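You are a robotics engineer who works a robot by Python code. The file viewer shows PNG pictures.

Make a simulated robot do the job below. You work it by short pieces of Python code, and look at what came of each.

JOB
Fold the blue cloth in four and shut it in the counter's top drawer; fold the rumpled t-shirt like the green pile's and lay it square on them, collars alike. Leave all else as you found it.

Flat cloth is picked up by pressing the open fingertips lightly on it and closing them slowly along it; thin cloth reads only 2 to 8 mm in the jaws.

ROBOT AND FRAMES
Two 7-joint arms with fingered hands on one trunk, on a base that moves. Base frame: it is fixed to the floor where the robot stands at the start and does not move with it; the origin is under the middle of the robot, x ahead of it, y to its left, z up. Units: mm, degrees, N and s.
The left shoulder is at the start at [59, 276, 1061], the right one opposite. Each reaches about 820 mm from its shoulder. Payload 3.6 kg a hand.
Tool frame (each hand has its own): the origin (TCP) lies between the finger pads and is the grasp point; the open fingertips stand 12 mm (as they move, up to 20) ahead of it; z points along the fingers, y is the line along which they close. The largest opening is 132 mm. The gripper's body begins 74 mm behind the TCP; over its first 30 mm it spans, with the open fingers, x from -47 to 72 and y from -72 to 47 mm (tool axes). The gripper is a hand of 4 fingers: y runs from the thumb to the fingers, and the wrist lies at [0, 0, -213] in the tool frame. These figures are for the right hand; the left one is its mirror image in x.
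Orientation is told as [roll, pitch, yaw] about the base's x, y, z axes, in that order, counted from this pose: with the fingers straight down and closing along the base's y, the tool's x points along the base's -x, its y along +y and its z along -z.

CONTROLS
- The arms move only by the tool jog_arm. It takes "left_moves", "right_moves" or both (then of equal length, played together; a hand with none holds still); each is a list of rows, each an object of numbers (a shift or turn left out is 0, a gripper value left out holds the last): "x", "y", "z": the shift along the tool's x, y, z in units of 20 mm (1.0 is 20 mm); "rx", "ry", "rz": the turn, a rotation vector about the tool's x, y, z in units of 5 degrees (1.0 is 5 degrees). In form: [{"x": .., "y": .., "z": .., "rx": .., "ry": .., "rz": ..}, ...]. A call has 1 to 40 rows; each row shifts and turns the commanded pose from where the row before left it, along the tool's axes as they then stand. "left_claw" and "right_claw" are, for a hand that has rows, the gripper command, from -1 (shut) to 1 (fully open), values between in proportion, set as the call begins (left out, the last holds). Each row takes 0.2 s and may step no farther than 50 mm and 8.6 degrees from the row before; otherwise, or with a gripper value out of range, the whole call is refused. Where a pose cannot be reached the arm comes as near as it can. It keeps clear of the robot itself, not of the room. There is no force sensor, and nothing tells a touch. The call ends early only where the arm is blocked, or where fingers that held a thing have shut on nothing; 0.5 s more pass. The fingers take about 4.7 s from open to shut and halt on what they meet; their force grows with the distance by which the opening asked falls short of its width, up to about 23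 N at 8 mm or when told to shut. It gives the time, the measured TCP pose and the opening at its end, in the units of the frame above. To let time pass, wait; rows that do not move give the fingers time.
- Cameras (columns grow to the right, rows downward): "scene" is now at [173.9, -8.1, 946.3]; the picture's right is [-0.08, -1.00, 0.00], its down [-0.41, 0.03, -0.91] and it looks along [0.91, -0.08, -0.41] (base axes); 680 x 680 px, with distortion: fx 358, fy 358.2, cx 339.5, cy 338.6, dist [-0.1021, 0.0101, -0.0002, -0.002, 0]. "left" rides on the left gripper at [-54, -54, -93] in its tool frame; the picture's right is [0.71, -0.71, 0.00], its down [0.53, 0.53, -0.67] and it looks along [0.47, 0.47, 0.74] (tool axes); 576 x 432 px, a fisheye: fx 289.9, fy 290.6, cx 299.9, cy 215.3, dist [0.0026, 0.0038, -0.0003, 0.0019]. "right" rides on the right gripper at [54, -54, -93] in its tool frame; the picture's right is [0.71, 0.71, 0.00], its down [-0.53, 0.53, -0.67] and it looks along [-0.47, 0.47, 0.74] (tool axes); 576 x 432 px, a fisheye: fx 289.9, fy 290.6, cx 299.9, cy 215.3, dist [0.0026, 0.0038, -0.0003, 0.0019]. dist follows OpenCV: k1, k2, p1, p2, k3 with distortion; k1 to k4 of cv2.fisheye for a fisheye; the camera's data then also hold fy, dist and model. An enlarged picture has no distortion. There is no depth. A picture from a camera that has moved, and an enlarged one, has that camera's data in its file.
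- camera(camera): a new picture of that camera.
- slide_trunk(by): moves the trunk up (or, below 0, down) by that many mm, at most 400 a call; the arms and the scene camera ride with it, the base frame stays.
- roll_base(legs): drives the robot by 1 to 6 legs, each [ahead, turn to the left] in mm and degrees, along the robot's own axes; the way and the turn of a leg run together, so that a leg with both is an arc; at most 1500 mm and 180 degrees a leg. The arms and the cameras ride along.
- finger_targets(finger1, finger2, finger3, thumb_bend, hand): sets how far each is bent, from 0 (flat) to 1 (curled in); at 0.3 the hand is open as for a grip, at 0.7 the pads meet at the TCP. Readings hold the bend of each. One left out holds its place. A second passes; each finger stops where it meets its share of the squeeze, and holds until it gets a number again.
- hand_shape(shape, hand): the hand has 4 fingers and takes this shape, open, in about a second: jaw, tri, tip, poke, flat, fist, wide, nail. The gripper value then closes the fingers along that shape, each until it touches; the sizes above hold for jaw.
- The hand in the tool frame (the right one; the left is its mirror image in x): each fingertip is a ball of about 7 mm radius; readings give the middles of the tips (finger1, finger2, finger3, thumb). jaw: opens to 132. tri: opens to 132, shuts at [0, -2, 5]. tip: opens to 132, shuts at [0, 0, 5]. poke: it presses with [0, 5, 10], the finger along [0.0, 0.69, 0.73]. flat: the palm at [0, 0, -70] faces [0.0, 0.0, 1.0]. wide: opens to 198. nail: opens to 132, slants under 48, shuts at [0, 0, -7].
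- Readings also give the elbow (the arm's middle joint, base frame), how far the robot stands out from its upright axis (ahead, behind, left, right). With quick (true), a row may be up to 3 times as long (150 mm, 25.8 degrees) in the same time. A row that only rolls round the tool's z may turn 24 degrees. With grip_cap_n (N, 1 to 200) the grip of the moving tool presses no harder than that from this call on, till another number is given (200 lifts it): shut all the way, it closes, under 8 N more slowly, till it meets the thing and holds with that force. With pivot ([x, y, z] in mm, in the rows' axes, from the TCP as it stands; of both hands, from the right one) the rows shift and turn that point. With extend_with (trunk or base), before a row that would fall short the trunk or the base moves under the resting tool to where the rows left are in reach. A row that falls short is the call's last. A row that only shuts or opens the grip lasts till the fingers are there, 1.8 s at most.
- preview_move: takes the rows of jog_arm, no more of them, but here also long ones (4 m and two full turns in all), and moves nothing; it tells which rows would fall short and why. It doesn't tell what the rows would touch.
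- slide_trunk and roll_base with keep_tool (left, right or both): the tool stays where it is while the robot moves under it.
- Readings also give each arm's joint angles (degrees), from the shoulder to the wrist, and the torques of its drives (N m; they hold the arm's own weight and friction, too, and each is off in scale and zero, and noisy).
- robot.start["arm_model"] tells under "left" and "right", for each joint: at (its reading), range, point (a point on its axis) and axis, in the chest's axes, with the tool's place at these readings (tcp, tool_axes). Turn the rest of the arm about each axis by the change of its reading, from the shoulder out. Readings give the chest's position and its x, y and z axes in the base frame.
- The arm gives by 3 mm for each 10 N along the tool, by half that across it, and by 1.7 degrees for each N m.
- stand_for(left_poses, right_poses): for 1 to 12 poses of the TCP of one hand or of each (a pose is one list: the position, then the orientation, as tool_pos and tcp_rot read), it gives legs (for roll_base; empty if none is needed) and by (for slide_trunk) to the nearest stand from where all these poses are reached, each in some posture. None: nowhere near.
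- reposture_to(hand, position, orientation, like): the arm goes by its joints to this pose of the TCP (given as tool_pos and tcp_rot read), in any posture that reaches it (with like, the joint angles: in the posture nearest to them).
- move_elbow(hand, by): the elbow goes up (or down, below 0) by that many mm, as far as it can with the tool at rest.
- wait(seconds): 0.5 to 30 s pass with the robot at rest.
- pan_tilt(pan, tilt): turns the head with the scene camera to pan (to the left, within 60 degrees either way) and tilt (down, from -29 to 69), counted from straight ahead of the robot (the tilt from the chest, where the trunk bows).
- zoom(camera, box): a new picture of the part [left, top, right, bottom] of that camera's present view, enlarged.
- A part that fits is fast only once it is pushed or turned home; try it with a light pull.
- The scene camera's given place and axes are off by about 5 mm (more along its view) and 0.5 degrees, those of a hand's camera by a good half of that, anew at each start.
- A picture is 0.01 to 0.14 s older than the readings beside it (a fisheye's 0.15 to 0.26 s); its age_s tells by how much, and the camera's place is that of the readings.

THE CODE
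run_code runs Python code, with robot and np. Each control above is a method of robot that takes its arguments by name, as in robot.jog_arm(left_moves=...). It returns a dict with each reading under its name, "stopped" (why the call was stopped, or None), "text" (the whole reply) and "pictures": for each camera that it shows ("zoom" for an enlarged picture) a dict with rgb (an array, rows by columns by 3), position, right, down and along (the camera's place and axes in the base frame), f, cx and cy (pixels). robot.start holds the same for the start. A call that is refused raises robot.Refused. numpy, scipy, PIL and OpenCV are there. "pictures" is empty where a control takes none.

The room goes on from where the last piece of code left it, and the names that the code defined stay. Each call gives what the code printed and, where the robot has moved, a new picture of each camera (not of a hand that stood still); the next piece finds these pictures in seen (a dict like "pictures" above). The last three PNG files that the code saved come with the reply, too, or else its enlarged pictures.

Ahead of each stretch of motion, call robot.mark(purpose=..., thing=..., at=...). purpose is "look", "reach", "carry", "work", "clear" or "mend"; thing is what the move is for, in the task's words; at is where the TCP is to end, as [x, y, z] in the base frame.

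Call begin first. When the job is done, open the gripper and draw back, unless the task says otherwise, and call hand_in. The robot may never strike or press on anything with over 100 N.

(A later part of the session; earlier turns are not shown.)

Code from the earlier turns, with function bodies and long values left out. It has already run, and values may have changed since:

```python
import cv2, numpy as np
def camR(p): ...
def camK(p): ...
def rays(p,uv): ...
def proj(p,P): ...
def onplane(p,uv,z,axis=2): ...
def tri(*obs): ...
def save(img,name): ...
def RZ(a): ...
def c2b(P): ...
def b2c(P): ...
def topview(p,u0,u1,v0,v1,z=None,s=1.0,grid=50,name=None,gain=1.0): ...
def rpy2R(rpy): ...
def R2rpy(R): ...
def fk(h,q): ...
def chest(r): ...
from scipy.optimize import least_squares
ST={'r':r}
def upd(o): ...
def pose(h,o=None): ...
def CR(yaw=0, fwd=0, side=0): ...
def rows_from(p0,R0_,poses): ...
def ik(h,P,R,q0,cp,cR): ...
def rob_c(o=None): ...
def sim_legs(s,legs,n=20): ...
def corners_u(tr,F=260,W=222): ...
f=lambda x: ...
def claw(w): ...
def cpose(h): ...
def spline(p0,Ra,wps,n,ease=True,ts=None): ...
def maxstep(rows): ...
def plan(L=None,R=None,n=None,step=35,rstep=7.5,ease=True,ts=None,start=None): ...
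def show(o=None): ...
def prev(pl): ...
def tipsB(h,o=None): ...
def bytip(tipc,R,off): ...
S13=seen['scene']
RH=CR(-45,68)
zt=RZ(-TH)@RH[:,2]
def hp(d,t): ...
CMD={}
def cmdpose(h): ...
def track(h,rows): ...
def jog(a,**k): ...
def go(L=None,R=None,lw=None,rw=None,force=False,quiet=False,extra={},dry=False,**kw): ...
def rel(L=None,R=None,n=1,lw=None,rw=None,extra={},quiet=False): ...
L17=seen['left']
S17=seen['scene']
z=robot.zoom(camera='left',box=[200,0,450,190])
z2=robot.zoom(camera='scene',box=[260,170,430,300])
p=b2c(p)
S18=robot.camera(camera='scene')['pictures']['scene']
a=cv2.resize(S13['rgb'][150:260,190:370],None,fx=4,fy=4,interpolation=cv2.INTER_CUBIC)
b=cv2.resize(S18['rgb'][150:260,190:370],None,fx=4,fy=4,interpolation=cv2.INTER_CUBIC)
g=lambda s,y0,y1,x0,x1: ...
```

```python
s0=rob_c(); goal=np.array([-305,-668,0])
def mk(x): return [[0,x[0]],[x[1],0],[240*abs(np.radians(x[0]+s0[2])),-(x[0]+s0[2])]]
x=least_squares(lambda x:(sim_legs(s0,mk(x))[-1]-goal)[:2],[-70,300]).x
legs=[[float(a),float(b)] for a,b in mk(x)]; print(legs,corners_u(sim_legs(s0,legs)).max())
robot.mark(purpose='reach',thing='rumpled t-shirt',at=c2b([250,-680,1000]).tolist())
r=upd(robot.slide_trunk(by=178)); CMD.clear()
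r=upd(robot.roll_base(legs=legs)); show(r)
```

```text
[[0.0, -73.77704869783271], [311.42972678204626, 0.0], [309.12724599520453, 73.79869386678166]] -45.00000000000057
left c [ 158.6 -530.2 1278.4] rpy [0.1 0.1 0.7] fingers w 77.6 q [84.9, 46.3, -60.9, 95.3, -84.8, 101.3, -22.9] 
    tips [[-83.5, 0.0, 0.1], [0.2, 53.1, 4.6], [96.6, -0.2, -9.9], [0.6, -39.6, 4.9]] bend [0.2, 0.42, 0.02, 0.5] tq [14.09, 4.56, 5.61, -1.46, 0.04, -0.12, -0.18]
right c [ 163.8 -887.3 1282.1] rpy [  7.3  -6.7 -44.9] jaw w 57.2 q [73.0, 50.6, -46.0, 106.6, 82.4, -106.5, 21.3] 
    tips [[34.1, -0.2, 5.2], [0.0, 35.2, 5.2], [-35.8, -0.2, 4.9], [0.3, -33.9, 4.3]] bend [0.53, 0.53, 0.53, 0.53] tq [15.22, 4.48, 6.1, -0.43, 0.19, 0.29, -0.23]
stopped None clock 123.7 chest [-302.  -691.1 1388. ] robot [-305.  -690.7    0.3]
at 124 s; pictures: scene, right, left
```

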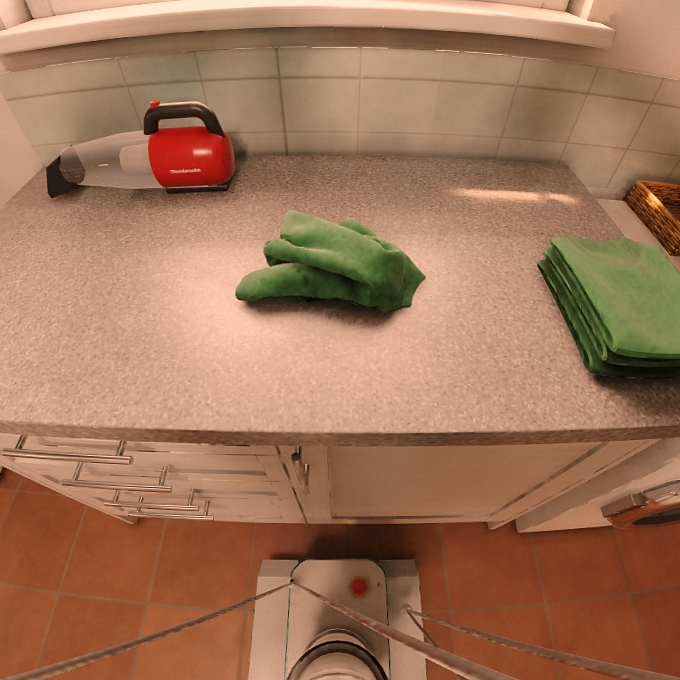

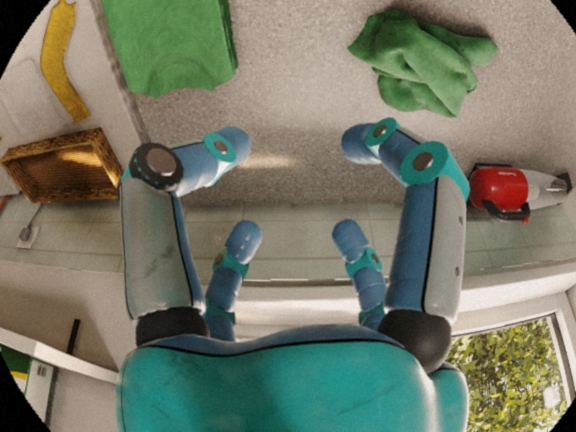

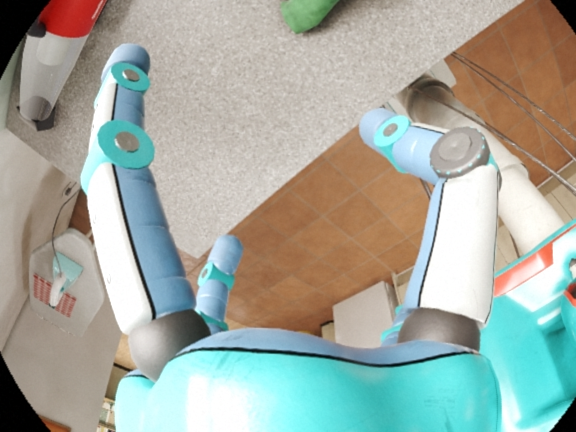

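```python
S19=seen['scene']; R19=seen['right']; L19=seen['left']
print('edge',b2c(onplane(S19,[(20,422),(340,432),(660,426)],910)))
Za=robot.zoom(camera='scene',box=[225,160,435,370])['pictures']['zoom']
Zb=robot.zoom(camera='right',box=[335,0,505,130])['pictures']['zoom']
Zc=robot.zoom(camera='right',box=[90,0,260,130])['pictures']['zoom']
Zd=robot.zoom(camera='scene',box=[520,220,680,390])['pictures']['zoom']
Ze=robot.zoom(camera='left',box=[255,0,365,70])['pictures']['zoom']
def side(*ims):
    h=max(i.shape[0] for i in ims); return np.hstack([np.pad(i,((0,h-i.shape[0]),(0,0),(0,0))) for i in ims])
save(side(Za['rgb'],Zb['rgb']),'a.png'); save(side(Zd['rgb'],Zc['rgb']),'b.png'); save(Ze['rgb'],'c.png')
```

```text
edge [[   -2.5  -331.3   910. ]
 [   -1.3  -688.6   910. ]
 [   -1.1 -1048.8   910. ]]
at 124 s; pictures: a.png, b.png, c.png
```

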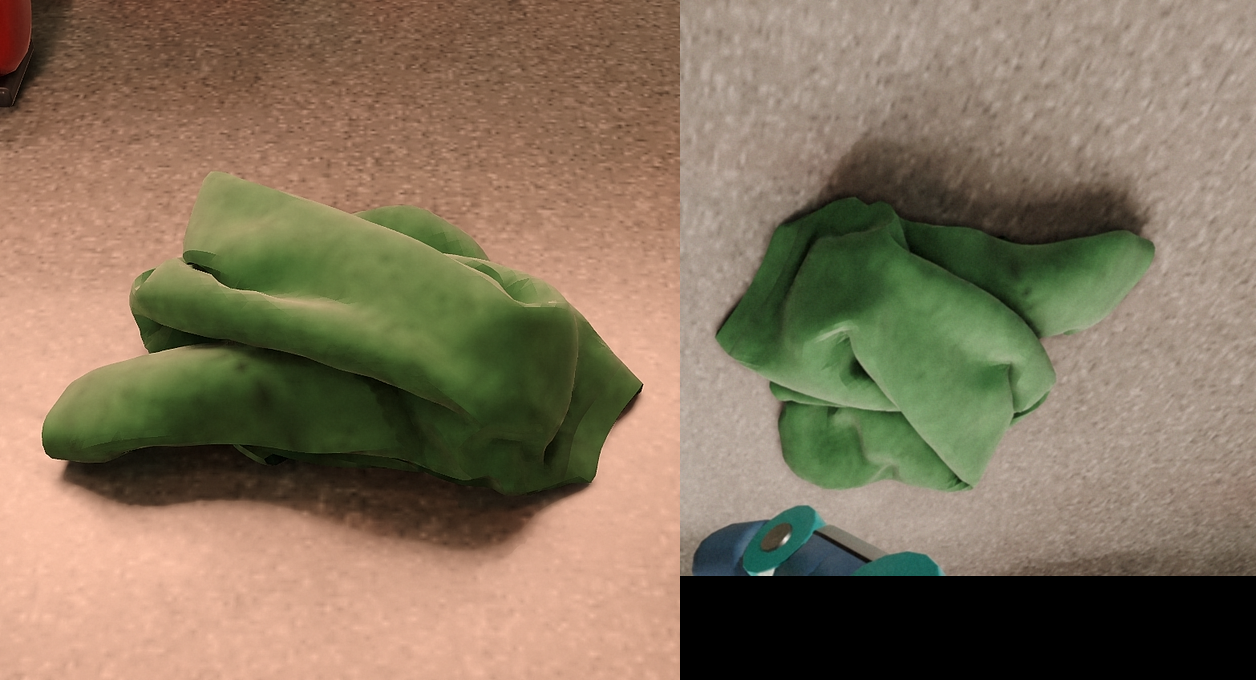

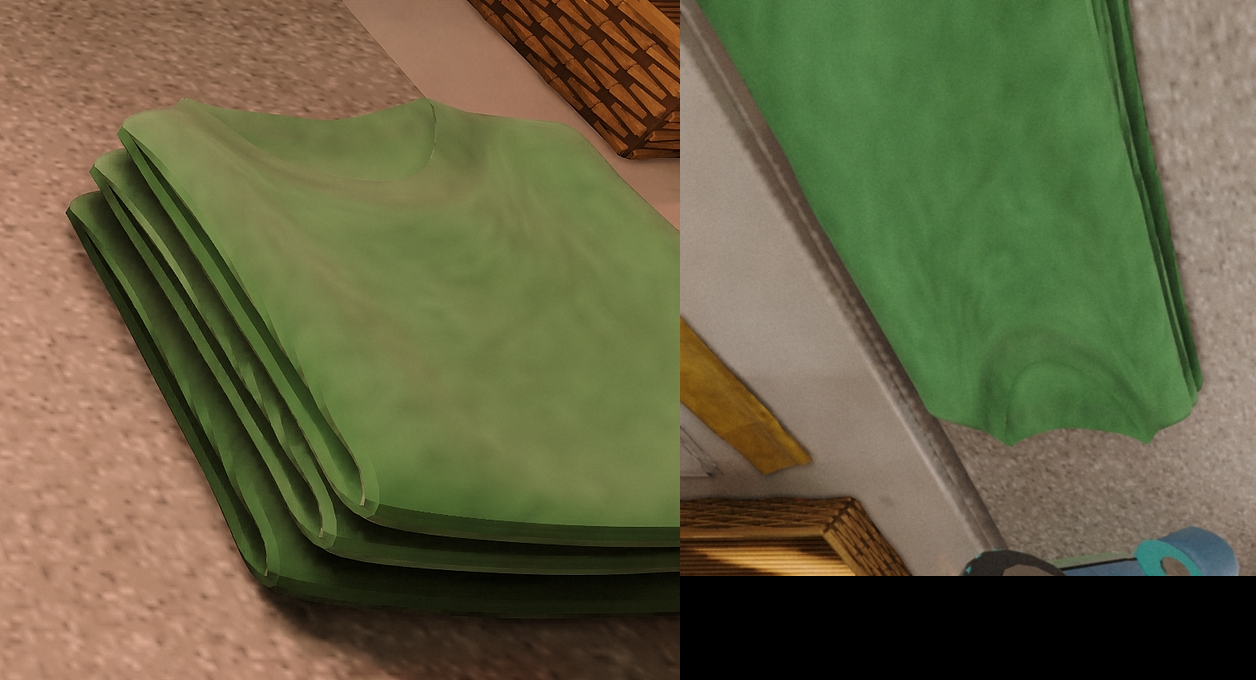

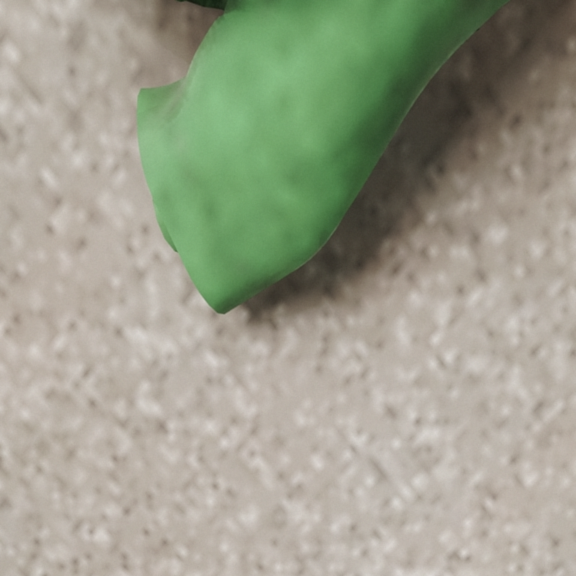

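```python
a=topview(S19,20,340,-1220,-940,z=966,s=2.2,grid=20,gain=1.2); b=topview(Zc,20,340,-1220,-940,z=966,s=2.2,grid=20,gain=1.2); save(side(a,b),'a.png')
a=topview(Za,120,420,-860,-520,z=945,s=2,grid=20,gain=1.3); b=topview(Zb,120,420,-860,-520,z=945,s=2,grid=20,gain=1.3); save(side(a,b),'b.png')
def T(*obs):
    X,e=tri(*obs); return b2c(X).round(),e
print('neck L',T((Zd,(185,99)),(Zc,(1150-680,443))),'neck R',T((Zd,(428,98)),(Zc,(1008-680,446))),'sh L',T((Zd,(121,127)),(Zc,(1192-680,412))),'sh R',T((Zd,(575,125)),(Zc,(932-680,412))))
print('heap: far-left corner',T((Za,(213,172)),(Zb,(972-680,486))),'right corner',T((Za,(642,386)),(Zb,(717-680,335))),'left tip',T((Za,(44,440)),(Zb,(1153-680,247))),'near right',T((Za,(592,481)),(Zb,(778-680,227))))
```

```text
neck L (array([  274., -1016.,   961.]), [0.4, 0.4]) neck R (array([  278., -1118.,   960.]), [0.7, 0.7]) sh L (array([ 252., -981.,  963.]), [0.9, 0.9]) sh R (array([  251., -1155.,   967.]), [0.2, 0.2])
heap: far-left corner (array([ 299., -617.,  972.]), [2.4, 2.4]) right corner (array([ 223., -808.,  916.]), [2.1, 2.1]) left tip (array([ 170., -557.,  932.]), [3.4, 3.4]) near right (array([ 166., -780.,  915.]), [2.5, 2.5])
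at 124 s; pictures: a.png, b.png
```

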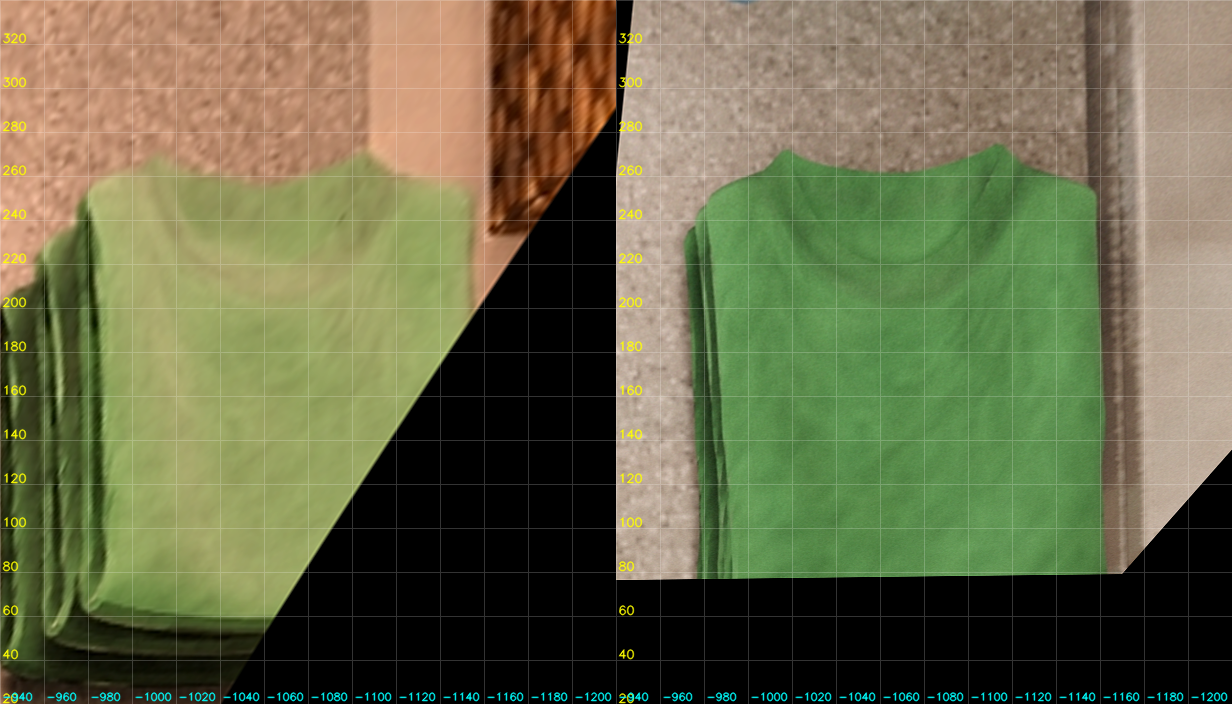

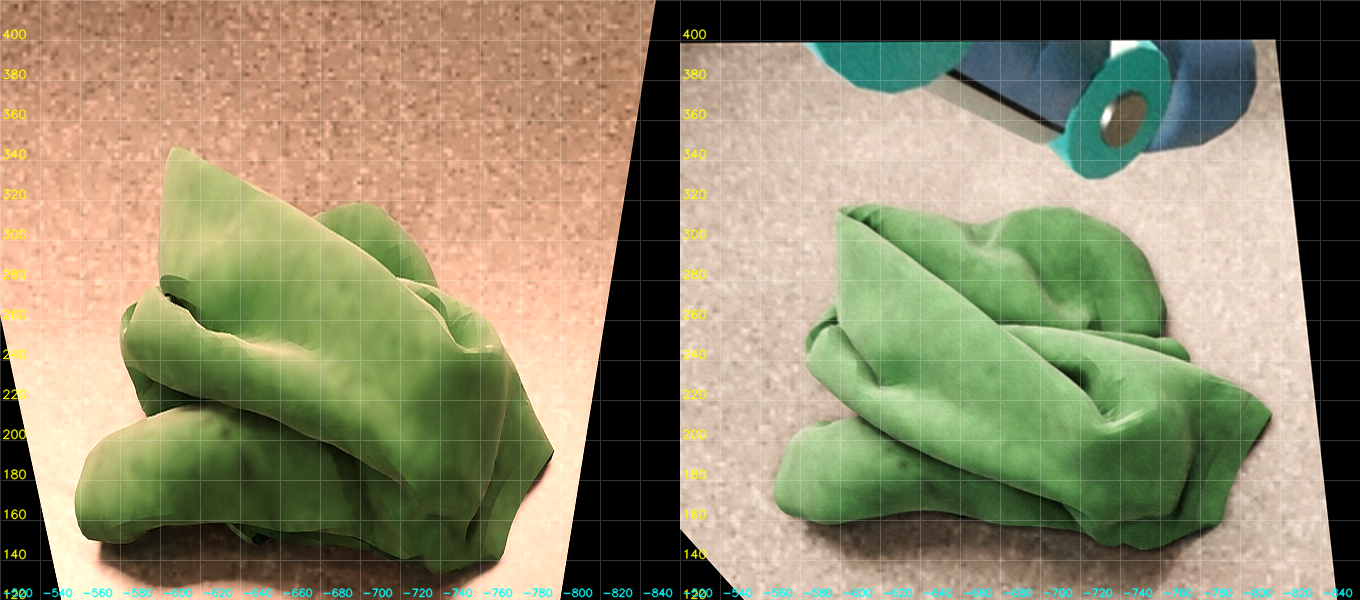

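```python
r=upd(robot.roll_base(legs=[[52,-0.3]])); CMD.clear(); print(rob_c())
r=upd(robot.hand_shape(shape='tip',hand='right'))
robot.mark(purpose='reach',thing="t-shirt's top corner and cuff",at=c2b([285,-620,975]).tolist())
o=go(L=[([235,-520,1170],CR(70,5)),([255,-545,1050],CR(125,5))],R=[([215,-870,1170],CR(0,5)),([215,-850,1040],CR(40,0))],lw=70,rw=70,n=21)
```

```text
[-248.9 -686.8    0.3]
21 rows
left c [ 254.2 -545.2 1050.4] rpy [ -4.    2.8 125.1] tip w 69.8 q [64.9, 33.8, -69.0, 83.1, -111.5, 81.9, 95.6] 
    tips [[-96.2, 0.1, -8.7], [0.3, 41.0, 4.8], [92.7, 0.4, -7.1], [-0.4, -41.3, 5.2]] bend [0.06, 0.49, 0.08, 0.49] tq [14.43, 4.29, 5.21, 0.4, -0.12, -0.09, -0.12]
right c [ 213.6 -850.5 1040.3] rpy [-0.1 -0.1 39.9] tip w 69.3 q [63.4, 39.4, -71.8, 91.0, 73.0, -81.8, -66.4] 
    tips [[95.7, -0.5, -7.7], [0.1, 42.3, 5.8], [-96.5, 0.0, -9.3], [-0.6, -42.1, 6.6]] bend [0.06, 0.49, 0.05, 0.49] tq [15.62, 4.42, 5.96, 1.23, 0.23, 0.24, -0.1]
stopped None clock 131.2 chest [-249.8 -688.3 1385.6] robot [-249.1 -686.8    0.3]
at 131 s; pictures: scene, right, left
```

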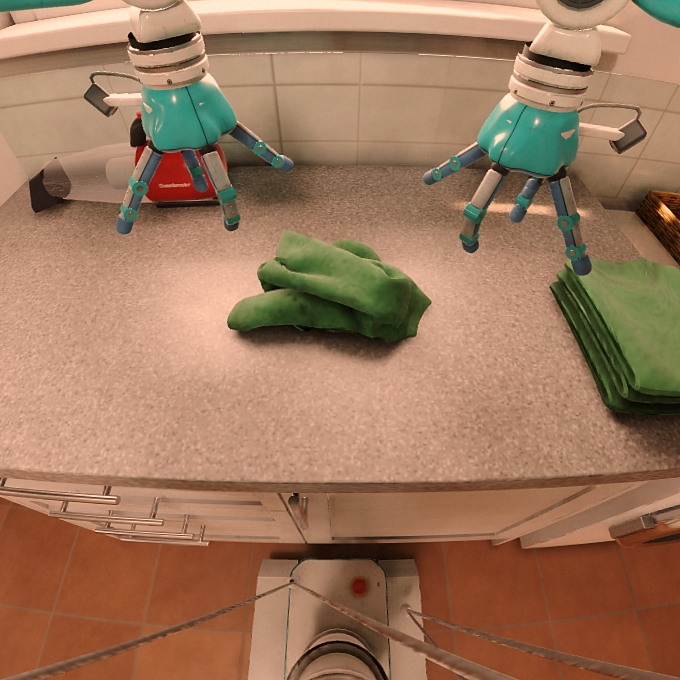

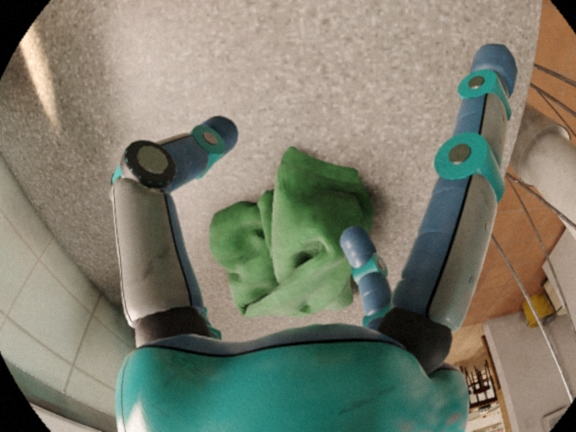

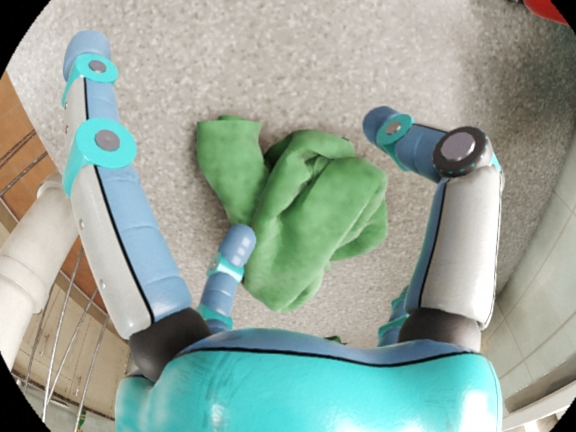

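```python
S20=seen['scene']; R20=seen['right']; L20=seen['left']
def zm(c,box): return robot.zoom(camera=c,box=[int(b) for b in box])['pictures']['zoom']
def enh(im,g=0.7): return (255*(im/255.)**g).astype(np.uint8)
def up(im,s): return cv2.resize(im,None,fx=s,fy=s,interpolation=cv2.INTER_CUBIC)
ZL=zm('left',[185,100,405,320]); ZR=zm('right',[200,135,390,325]); ZS=zm('scene',[218,180,442,404])
ZL2=zm('left',[250,110,400,260]); ZL3=zm('left',[185,95,295,205]); ZR2=zm('right',[265,135,385,255])
save(side(enh(np.rot90(ZL['rgb'],2)),enh(np.rot90(ZR['rgb'],2))),'a.png')
save(side(enh(np.rot90(ZL2['rgb'],2)),enh(np.rot90(ZL3['rgb'],2)),enh(np.rot90(ZR2['rgb'],2))),'b.png')
save(enh(ZS['rgb'],0.6),'c.png')
```

```text
at 131 s; pictures: a.png, b.png, c.png
```

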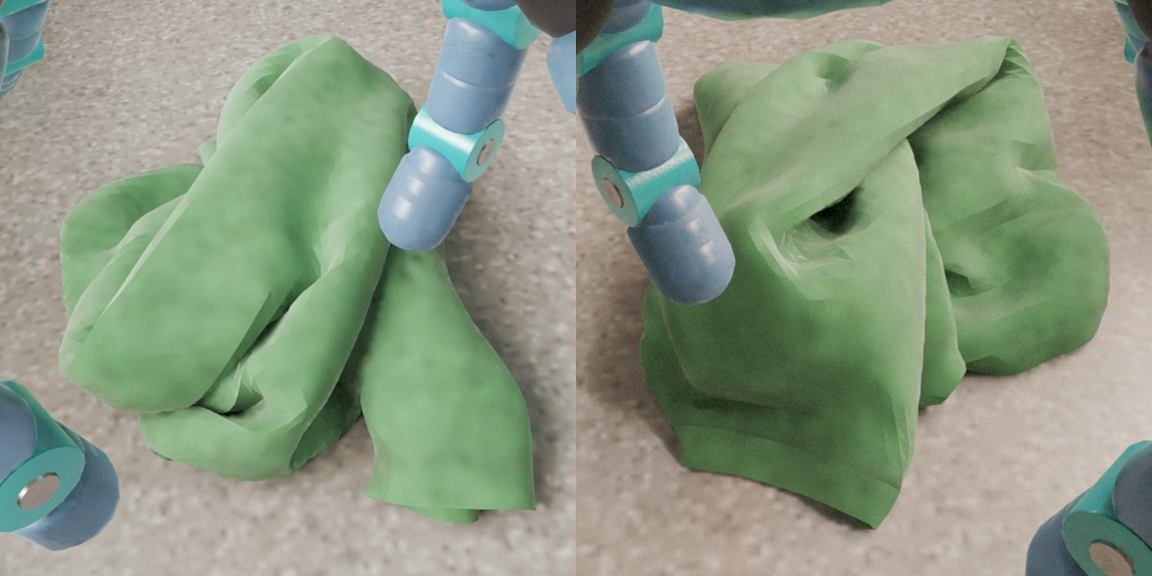

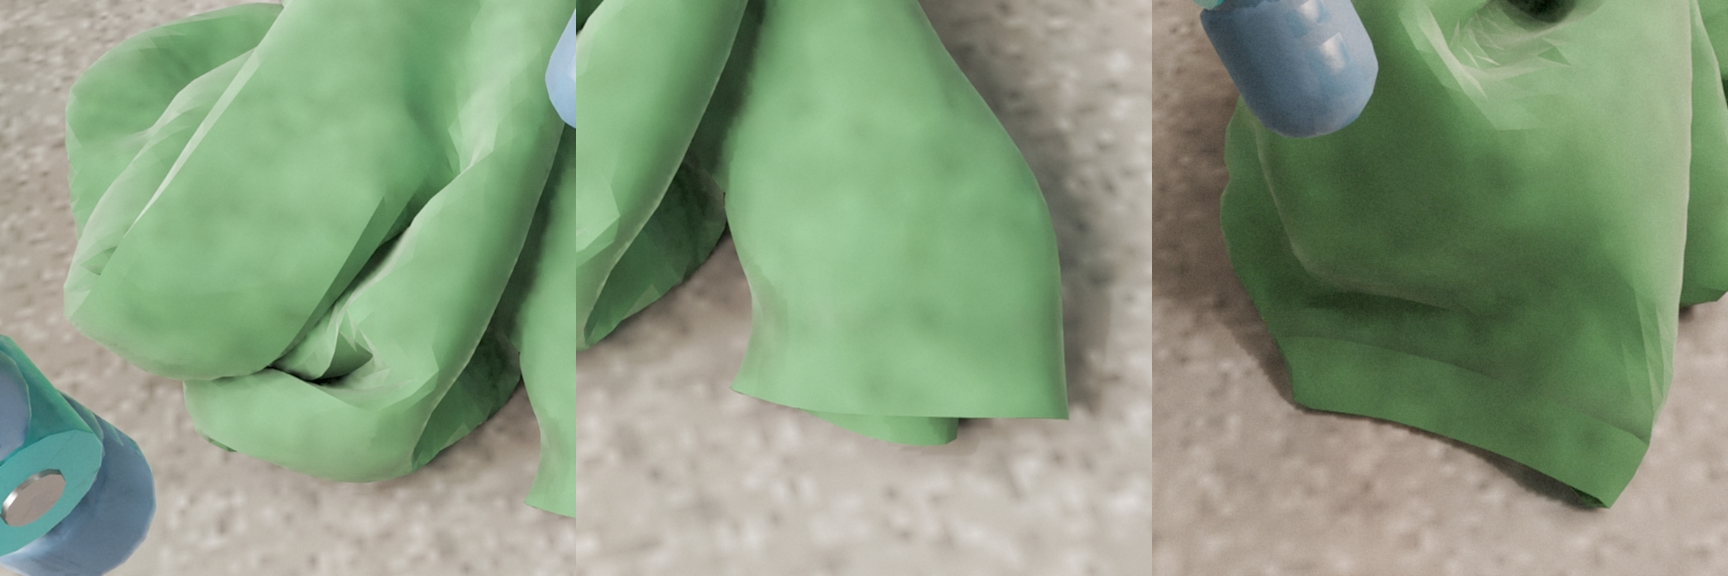

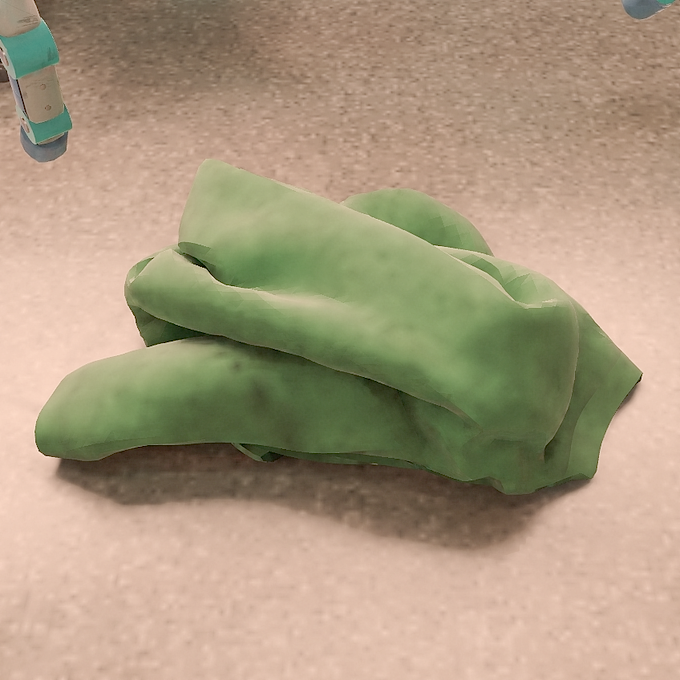

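```python
def r180(p,uv): return (p['rgb'].shape[1]-1-uv[0],p['rgb'].shape[0]-1-uv[1])
print('cuff near corner',T((ZL3,r180(ZL3,(1069-576,419))),(ZS,(42,452)),(Ze,(222,313))))
print('cuff far corner',T((ZL3,r180(ZL3,(733-576,388))),(Ze,(139,90))))
print('band far',T((ZR2,r180(ZR2,(1608-1152,506))),(ZS,(642,378))),'band near',T((ZR2,r180(ZR2,(1294-1152,402))),(ZS,(594,477))))
a=topview(L20,100,360,-760,-500,z=930,s=2.5,grid=20); b=topview(R20,100,360,-860,-600,z=918,s=2.5,grid=20,gain=1.2); save(side(a,b),'a.png')
```

```text
cuff near corner (array([ 179., -548.,  916.]), [2.2, 3.7, 1.6])
cuff far corner (array([ 230., -565.,  911.]), [0.3, 0.3])
band far (array([ 226., -808.,  913.]), [0.8, 0.8]) band near (array([ 168., -780.,  914.]), [1.9, 1.9])
at 131 s; pictures: a.png
```

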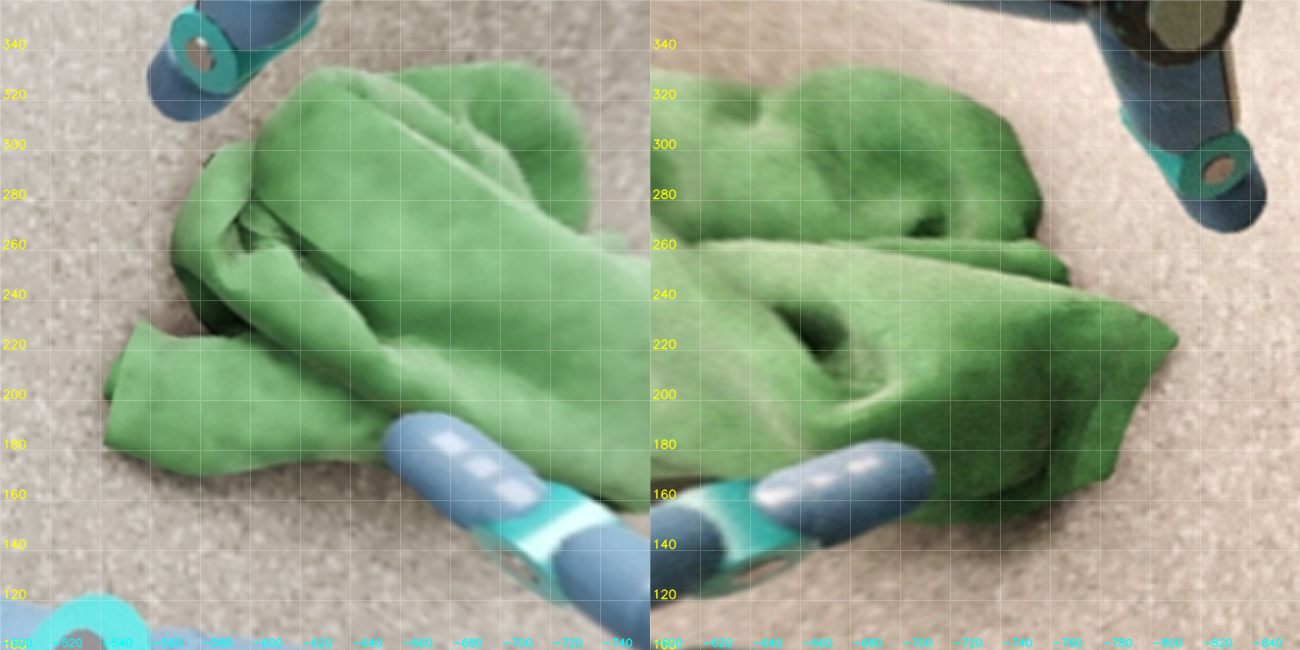

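```python
robot.mark(purpose='reach',thing="t-shirt's two free ends",at=c2b([200,-570,927]).tolist())
RLp=CR(72,0,-7); RRp=CR(64,2,7)
o=go(L=[([205,-565,985],CR(80,0,-6)),([200,-569,950],RLp),([200,-569,927],RLp)],R=[([196,-790,980],CR(60,2,6)),([194,-780,946],RRp),([194,-780,923],RRp)],lw=40,rw=42,n=14)
a=zm('scene',[190,230,330,370]); b=zm('scene',[330,230,470,370]); save(side(enh(a['rgb']),enh(b['rgb'])),'a.png')
```

```text
14 rows
left c [ 199.5 -569.6  927.9] rpy [-2.1  6.4 71.9] tip w 39.6 q [56.1, 29.1, -78.0, 77.3, -111.4, 65.4, 41.7] 
    tips [[-96.2, 0.1, -8.7], [0.3, 26.0, 5.0], [92.0, -0.3, -5.7], [0.3, -27.3, 4.7]] bend [0.05, 0.58, 0.09, 0.57] tq [13.36, 3.94, 4.87, 1.38, 0.0, -0.08, -0.08]
right c [ 192.2 -780.2  923.7] rpy [ 1.4 -7.2 63.9] tip w 41.2 q [55.6, 26.7, -78.6, 78.6, 64.4, -64.8, -89.2] 
    tips [[92.1, 0.0, -6.7], [0.0, 28.1, 4.4], [-94.8, -0.3, -8.9], [0.1, -28.3, 4.2]] bend [0.09, 0.57, 0.05, 0.57] tq [14.05, 2.67, 5.06, 1.83, 0.2, 0.25, -0.06]
stopped None clock 134.5 chest [-250.  -688.3 1385.6] robot [-249.1 -686.8    0.3]
at 135 s; pictures: scene, right, left, a.png
```

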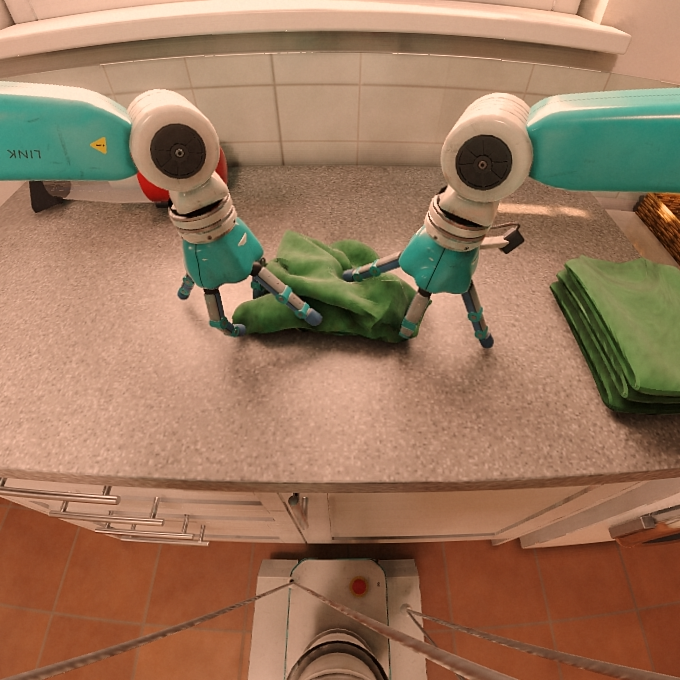

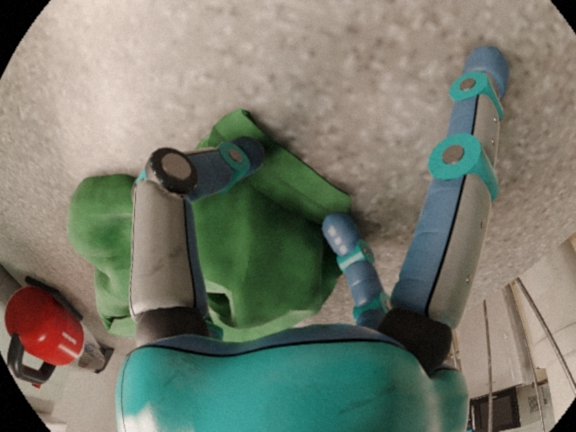

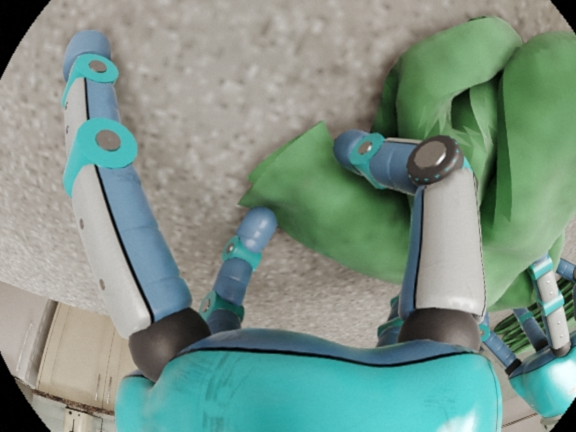

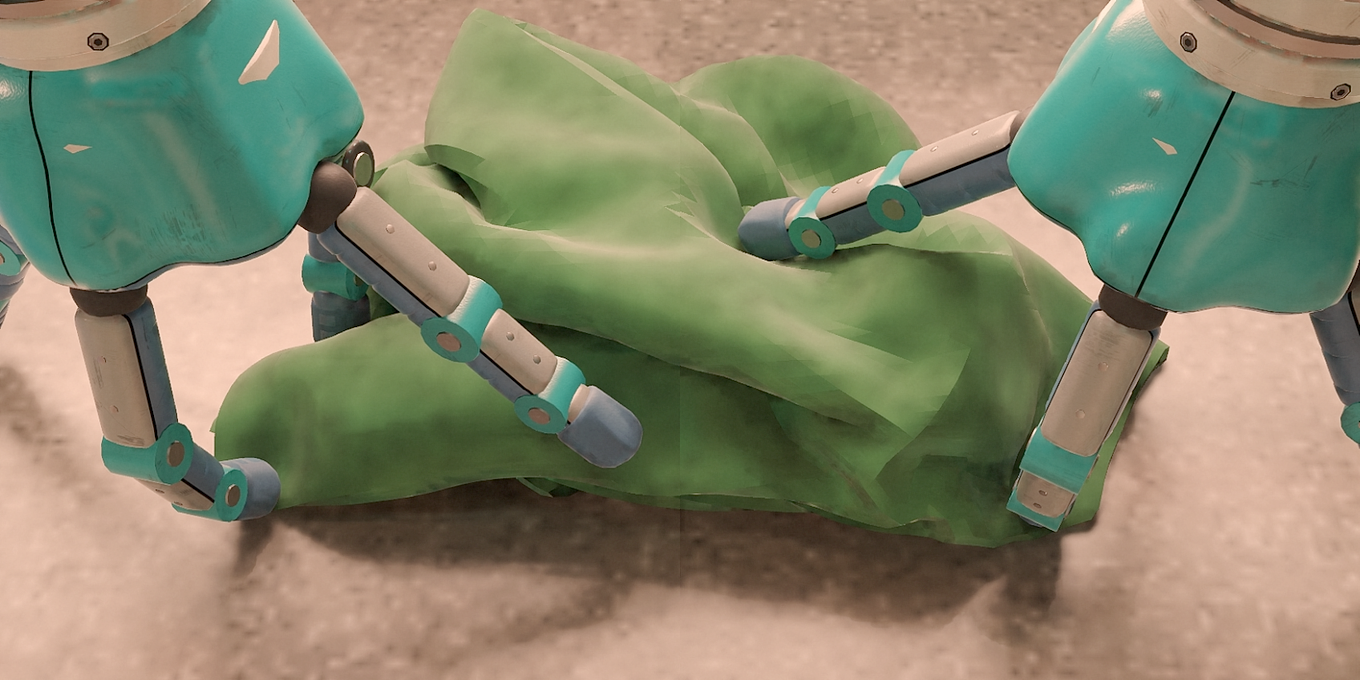

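```python
def pinch(h,a=0.85,b=0.82):
    return upd(robot.finger_targets(finger1=0.0,finger2=a,finger3=0.0,thumb_bend=b,hand=h))
def gap(h,o=None):
    t=np.array((o or ST['r'])[h+'_fingertips']); return round(float(np.linalg.norm(t[1]-t[3])),1),((t[1]+t[3])/2).round(1).tolist()
o=rel(L=[-1,0,-3],R=[0,0,-1],quiet=True)
o=pinch('left'); o=pinch('right'); show(o); print(gap('left'),gap('right'))
```

```text
left c [ 198.6 -569.6  924.6] rpy [-2.1  6.4 72. ] fingers w 84.2 q [55.8, 29.0, -78.1, 77.1, -111.6, 65.1, 41.8] 
    tips [[-97.1, -0.2, -11.1], [-0.3, 13.2, 0.0], [100.9, 0.3, -14.1], [0.1, -3.5, 2.9]] bend [0.0, 0.69, 0.0, 0.69] tq [13.16, 3.12, 4.49, 1.23, 0.06, -0.18, -0.1]
right c [ 192.9 -780.2  922.8] rpy [ 1.4 -7.1 63.9] fingers w 86.2 q [55.5, 26.6, -78.6, 78.2, 64.4, -64.8, -89.4] 
    tips [[99.8, 0.1, -14.6], [-0.8, 9.1, -0.4], [-99.4, -0.9, -12.6], [0.5, 1.2, -0.8]] bend [0.0, 0.71, 0.0, 0.74] tq [15.04, 2.3, 5.13, 1.47, 0.24, 0.33, -0.13]
stopped None clock 139.0 chest [-249.9 -688.3 1385.6] robot [-249.1 -686.8    0.3]
(17.0, [-0.1, 4.8, 1.4]) (8.0, [-0.2, 5.1, -0.6])
at 139 s; pictures: scene, right, left
```

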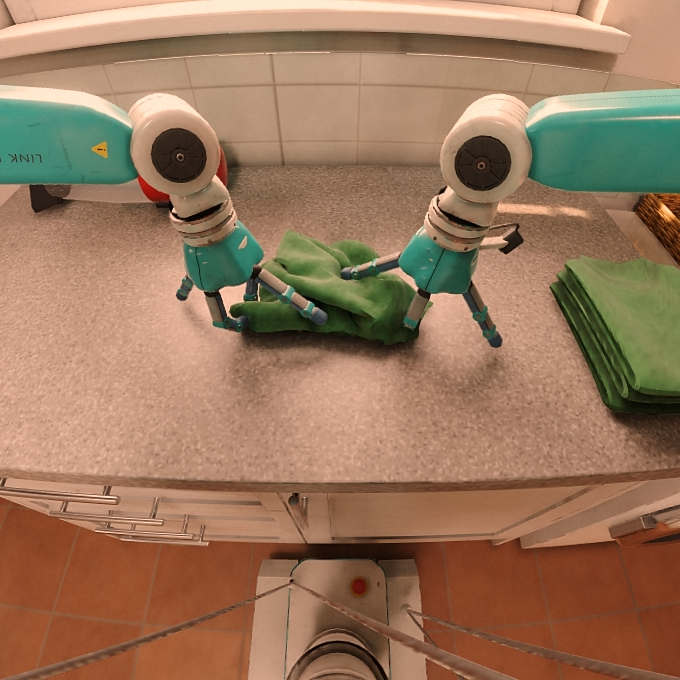

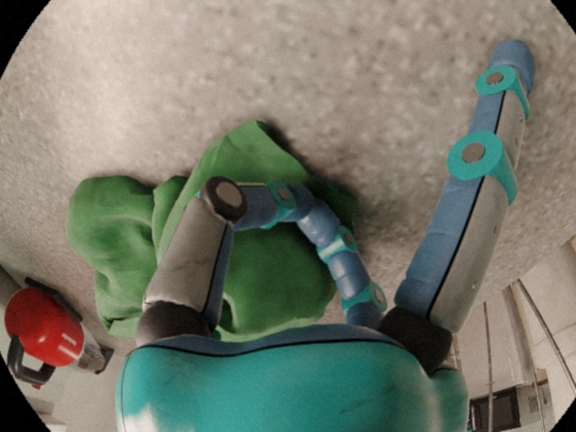

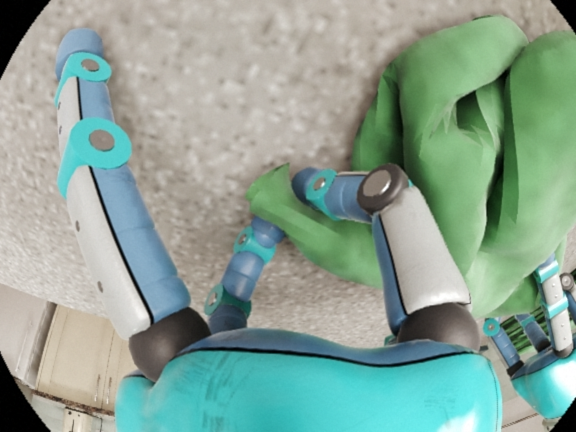

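```python
a=zm('left',[225,140,345,260]); b=zm('right',[200,105,380,285])
save(side(enh(a['rgb'],0.8),enh(b['rgb'],0.6)),'a.png')
```

```text
at 139 s; pictures: a.png
```

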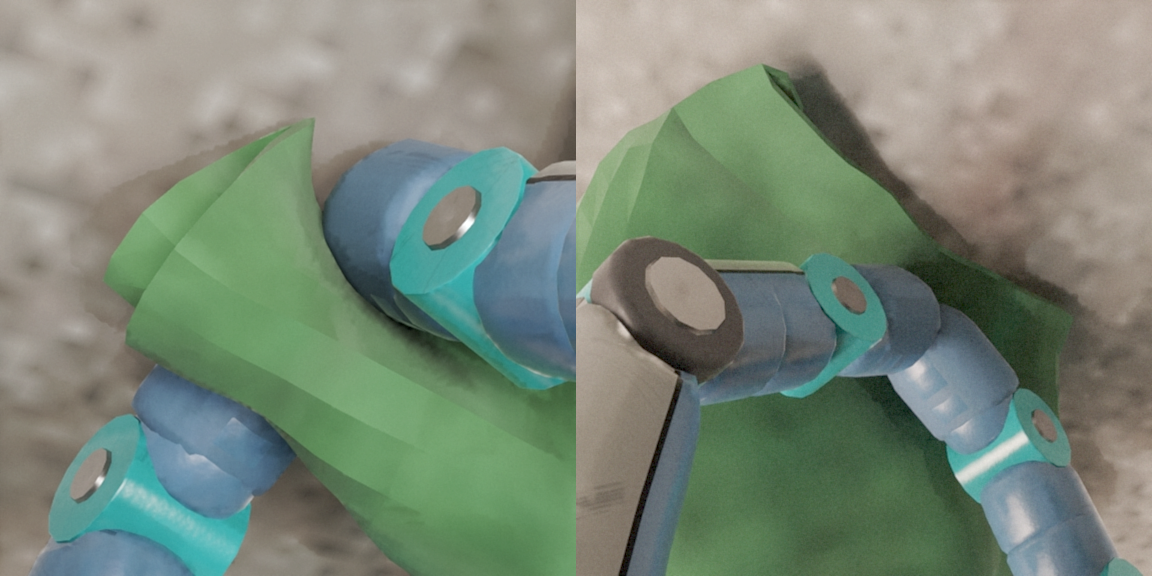

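```python
robot.mark(purpose='work',thing='t-shirt, lift it to hang out',at=c2b([230,-620,1440]).tolist())
o=go(L=[([200,-560,965],CR(74,0,-7)),([205,-545,1060],CR(82,4,-4)),([220,-580,1250],CR(90,20,0)),([230,-620,1440],CR(90,42,0))],
     R=[([192,-800,975],CR(64,2,7)),([185,-860,1060],CR(60,4,10)),([180,-900,1110],CR(55,5,15)),([175,-920,1140],CR(50,5,20))],rw=60,n=24,ts=[1,2,3.5,5])
r=upd(robot.pan_tilt(pan=5,tilt=18)); print(gap('left'))
```

```text
24 rows
left c [ 230.4 -620.8 1440.2] rpy [-42.   -0.1  90. ] fingers w 84.2 q [105.4, 41.1, -61.1, 105.5, -107.4, 99.4, 83.4] 
    tips [[-97.1, -0.2, -11.1], [-0.2, 11.4, -1.2], [100.9, 0.3, -14.1], [0.5, -4.3, 2.6]] bend [0.0, 0.7, 0.0, 0.68] tq [13.32, 4.71, 5.26, -2.55, -0.64, -0.17, -0.1]
right c [ 173.5 -919.4 1140.3] rpy [  9.2 -18.4  48.7] tip w 59.6 q [55.0, 68.2, -57.8, 114.8, 88.6, -68.2, -84.9] 
    tips [[97.6, -0.1, -10.0], [0.7, 37.1, 6.1], [-93.7, 0.4, -7.3], [-0.2, -36.0, 5.4]] bend [0.04, 0.52, 0.07, 0.52] tq [13.29, 6.05, 6.28, 0.29, 0.38, 0.37, -0.13]
stopped None clock 144.2 chest [-250.4 -688.6 1387.5] robot [-249.1 -686.8    0.3]
(16.2, [0.2, 3.6, 0.7])
at 146 s; pictures: scene, right, left
```

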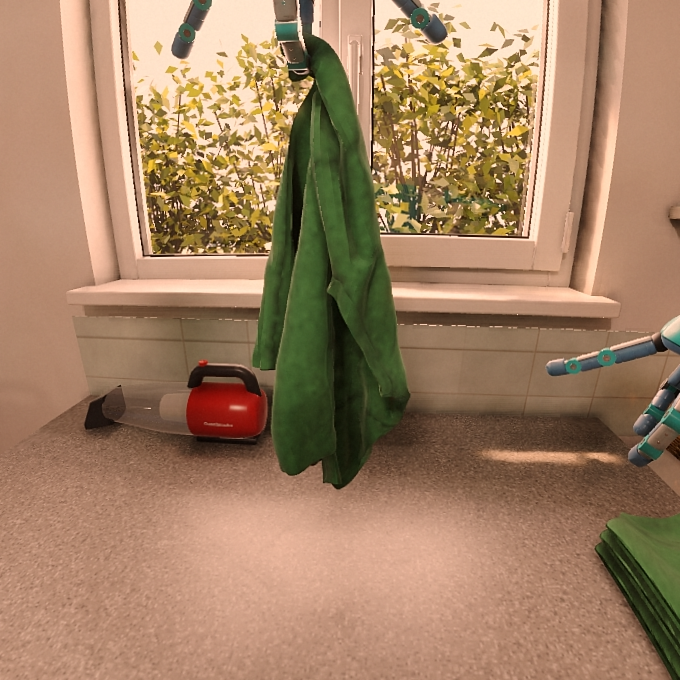

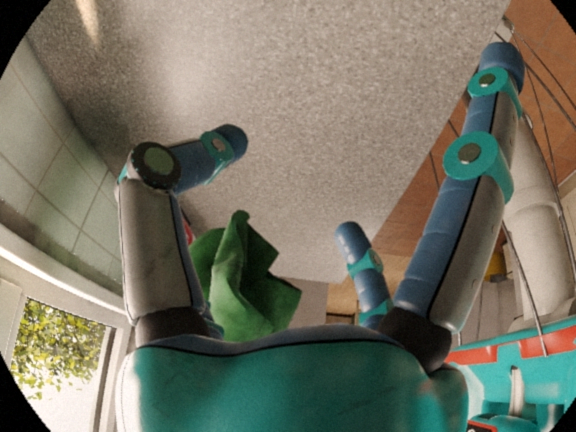

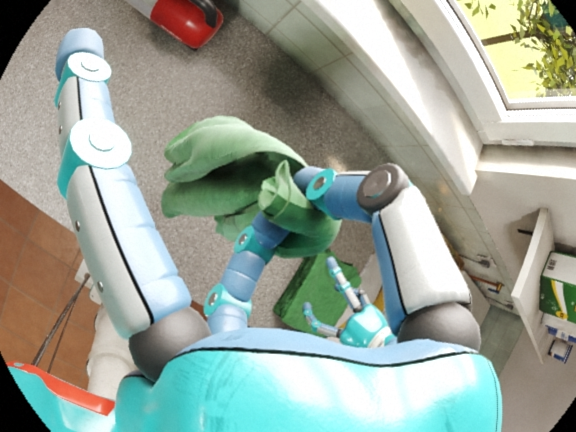

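```python
S21=seen['scene']; R21=seen['right']; L21=seen['left']
A1=zm('scene',[215,20,455,260]); A2=zm('scene',[215,255,455,495]); B1=zm('right',[175,195,325,345]); C1=zm('left',[150,100,350,300])
save(np.vstack([enh(A1['rgb'],0.55)[:,60:620],enh(A2['rgb'],0.55)[:,60:620]]),'a.png')
save(side(enh(np.rot90(B1['rgb'],2),0.65),enh(C1['rgb'],0.9)),'b.png')
print(b2c(onplane(S21,[(340,488),(255,367),(408,397),(330,287),(290,473)],c2b([225,-630,0])[0],axis=0)))
```

```text
[[ 226.8 -651.7 1038.7]
 [ 220.3 -572.4 1178.3]
 [ 232.1 -716.5 1147.8]
 [ 226.1 -642.9 1253.3]
 [ 222.5 -599.3 1057.9]]
at 146 s; pictures: a.png, b.png
```

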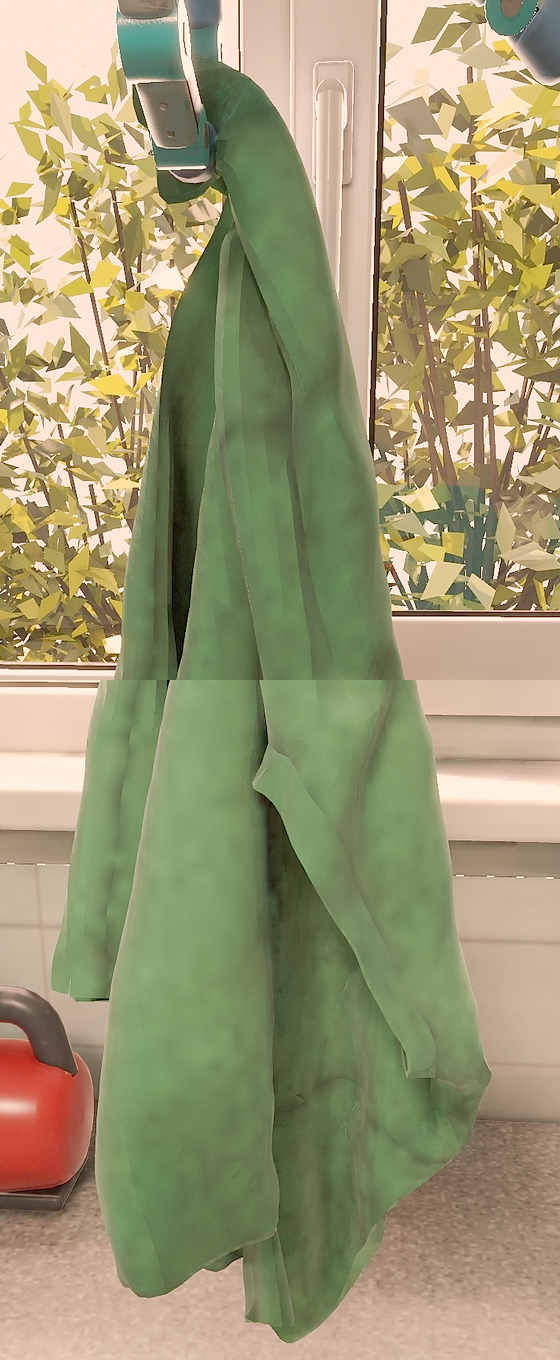

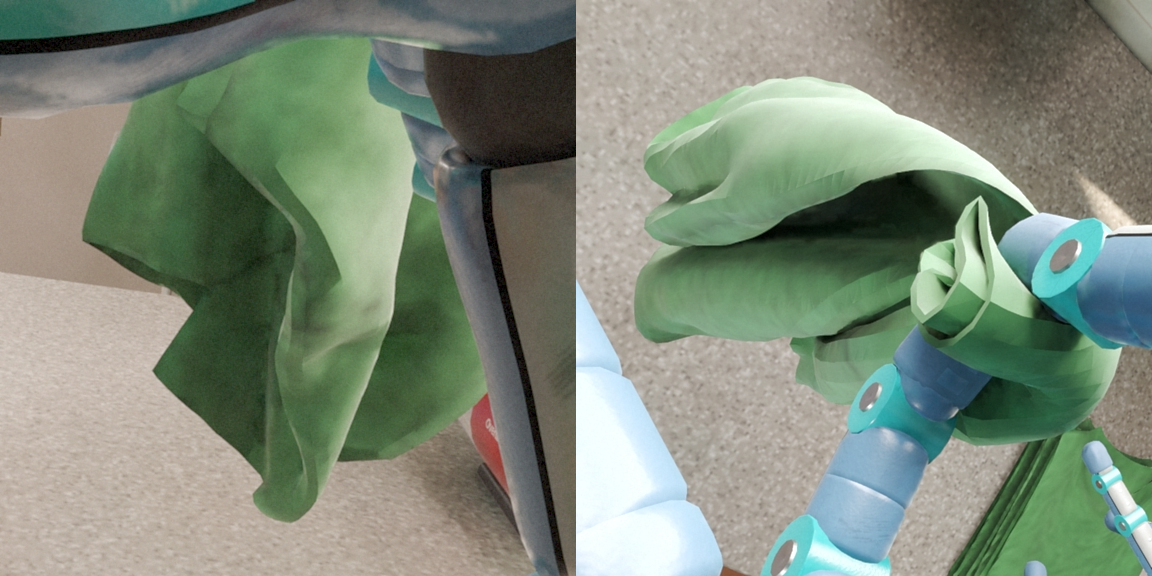

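```python
x=tri((A2,(60+78,998-680)),(C1,(652-576,228))); print(b2c(x[0]),x[1])
x=tri((A2,(60+78,998-680)),(C1,(648-576,160))); print(b2c(x[0]),x[1])
robot.mark(purpose='reach',thing="t-shirt's hem corner",at=c2b([230,-640,1170]).tolist())
Lw=[([230,-600,1440],CR(15,40)),([230,-580,1440],CR(-65,38))]
Rw=[([190,-880,1160],CR(70,5,48)),([205,-820,1175],CR(88,5,75))]
pl=go(L=Lw,R=Rw,n=22,dry=True)
```

```text
[ 210.6 -580.7 1180.9] [1.4, 1.4]
[ 236.9 -567.4 1168.8] [5.7, 5.7]
23 rows [(np.float64(2.255913251553516), np.float64(8.45645517099612)), (np.float64(6.8391323275081035), np.float64(3.854689237667924))] ['every row is in reach']
at 146 s; pictures: scene
```

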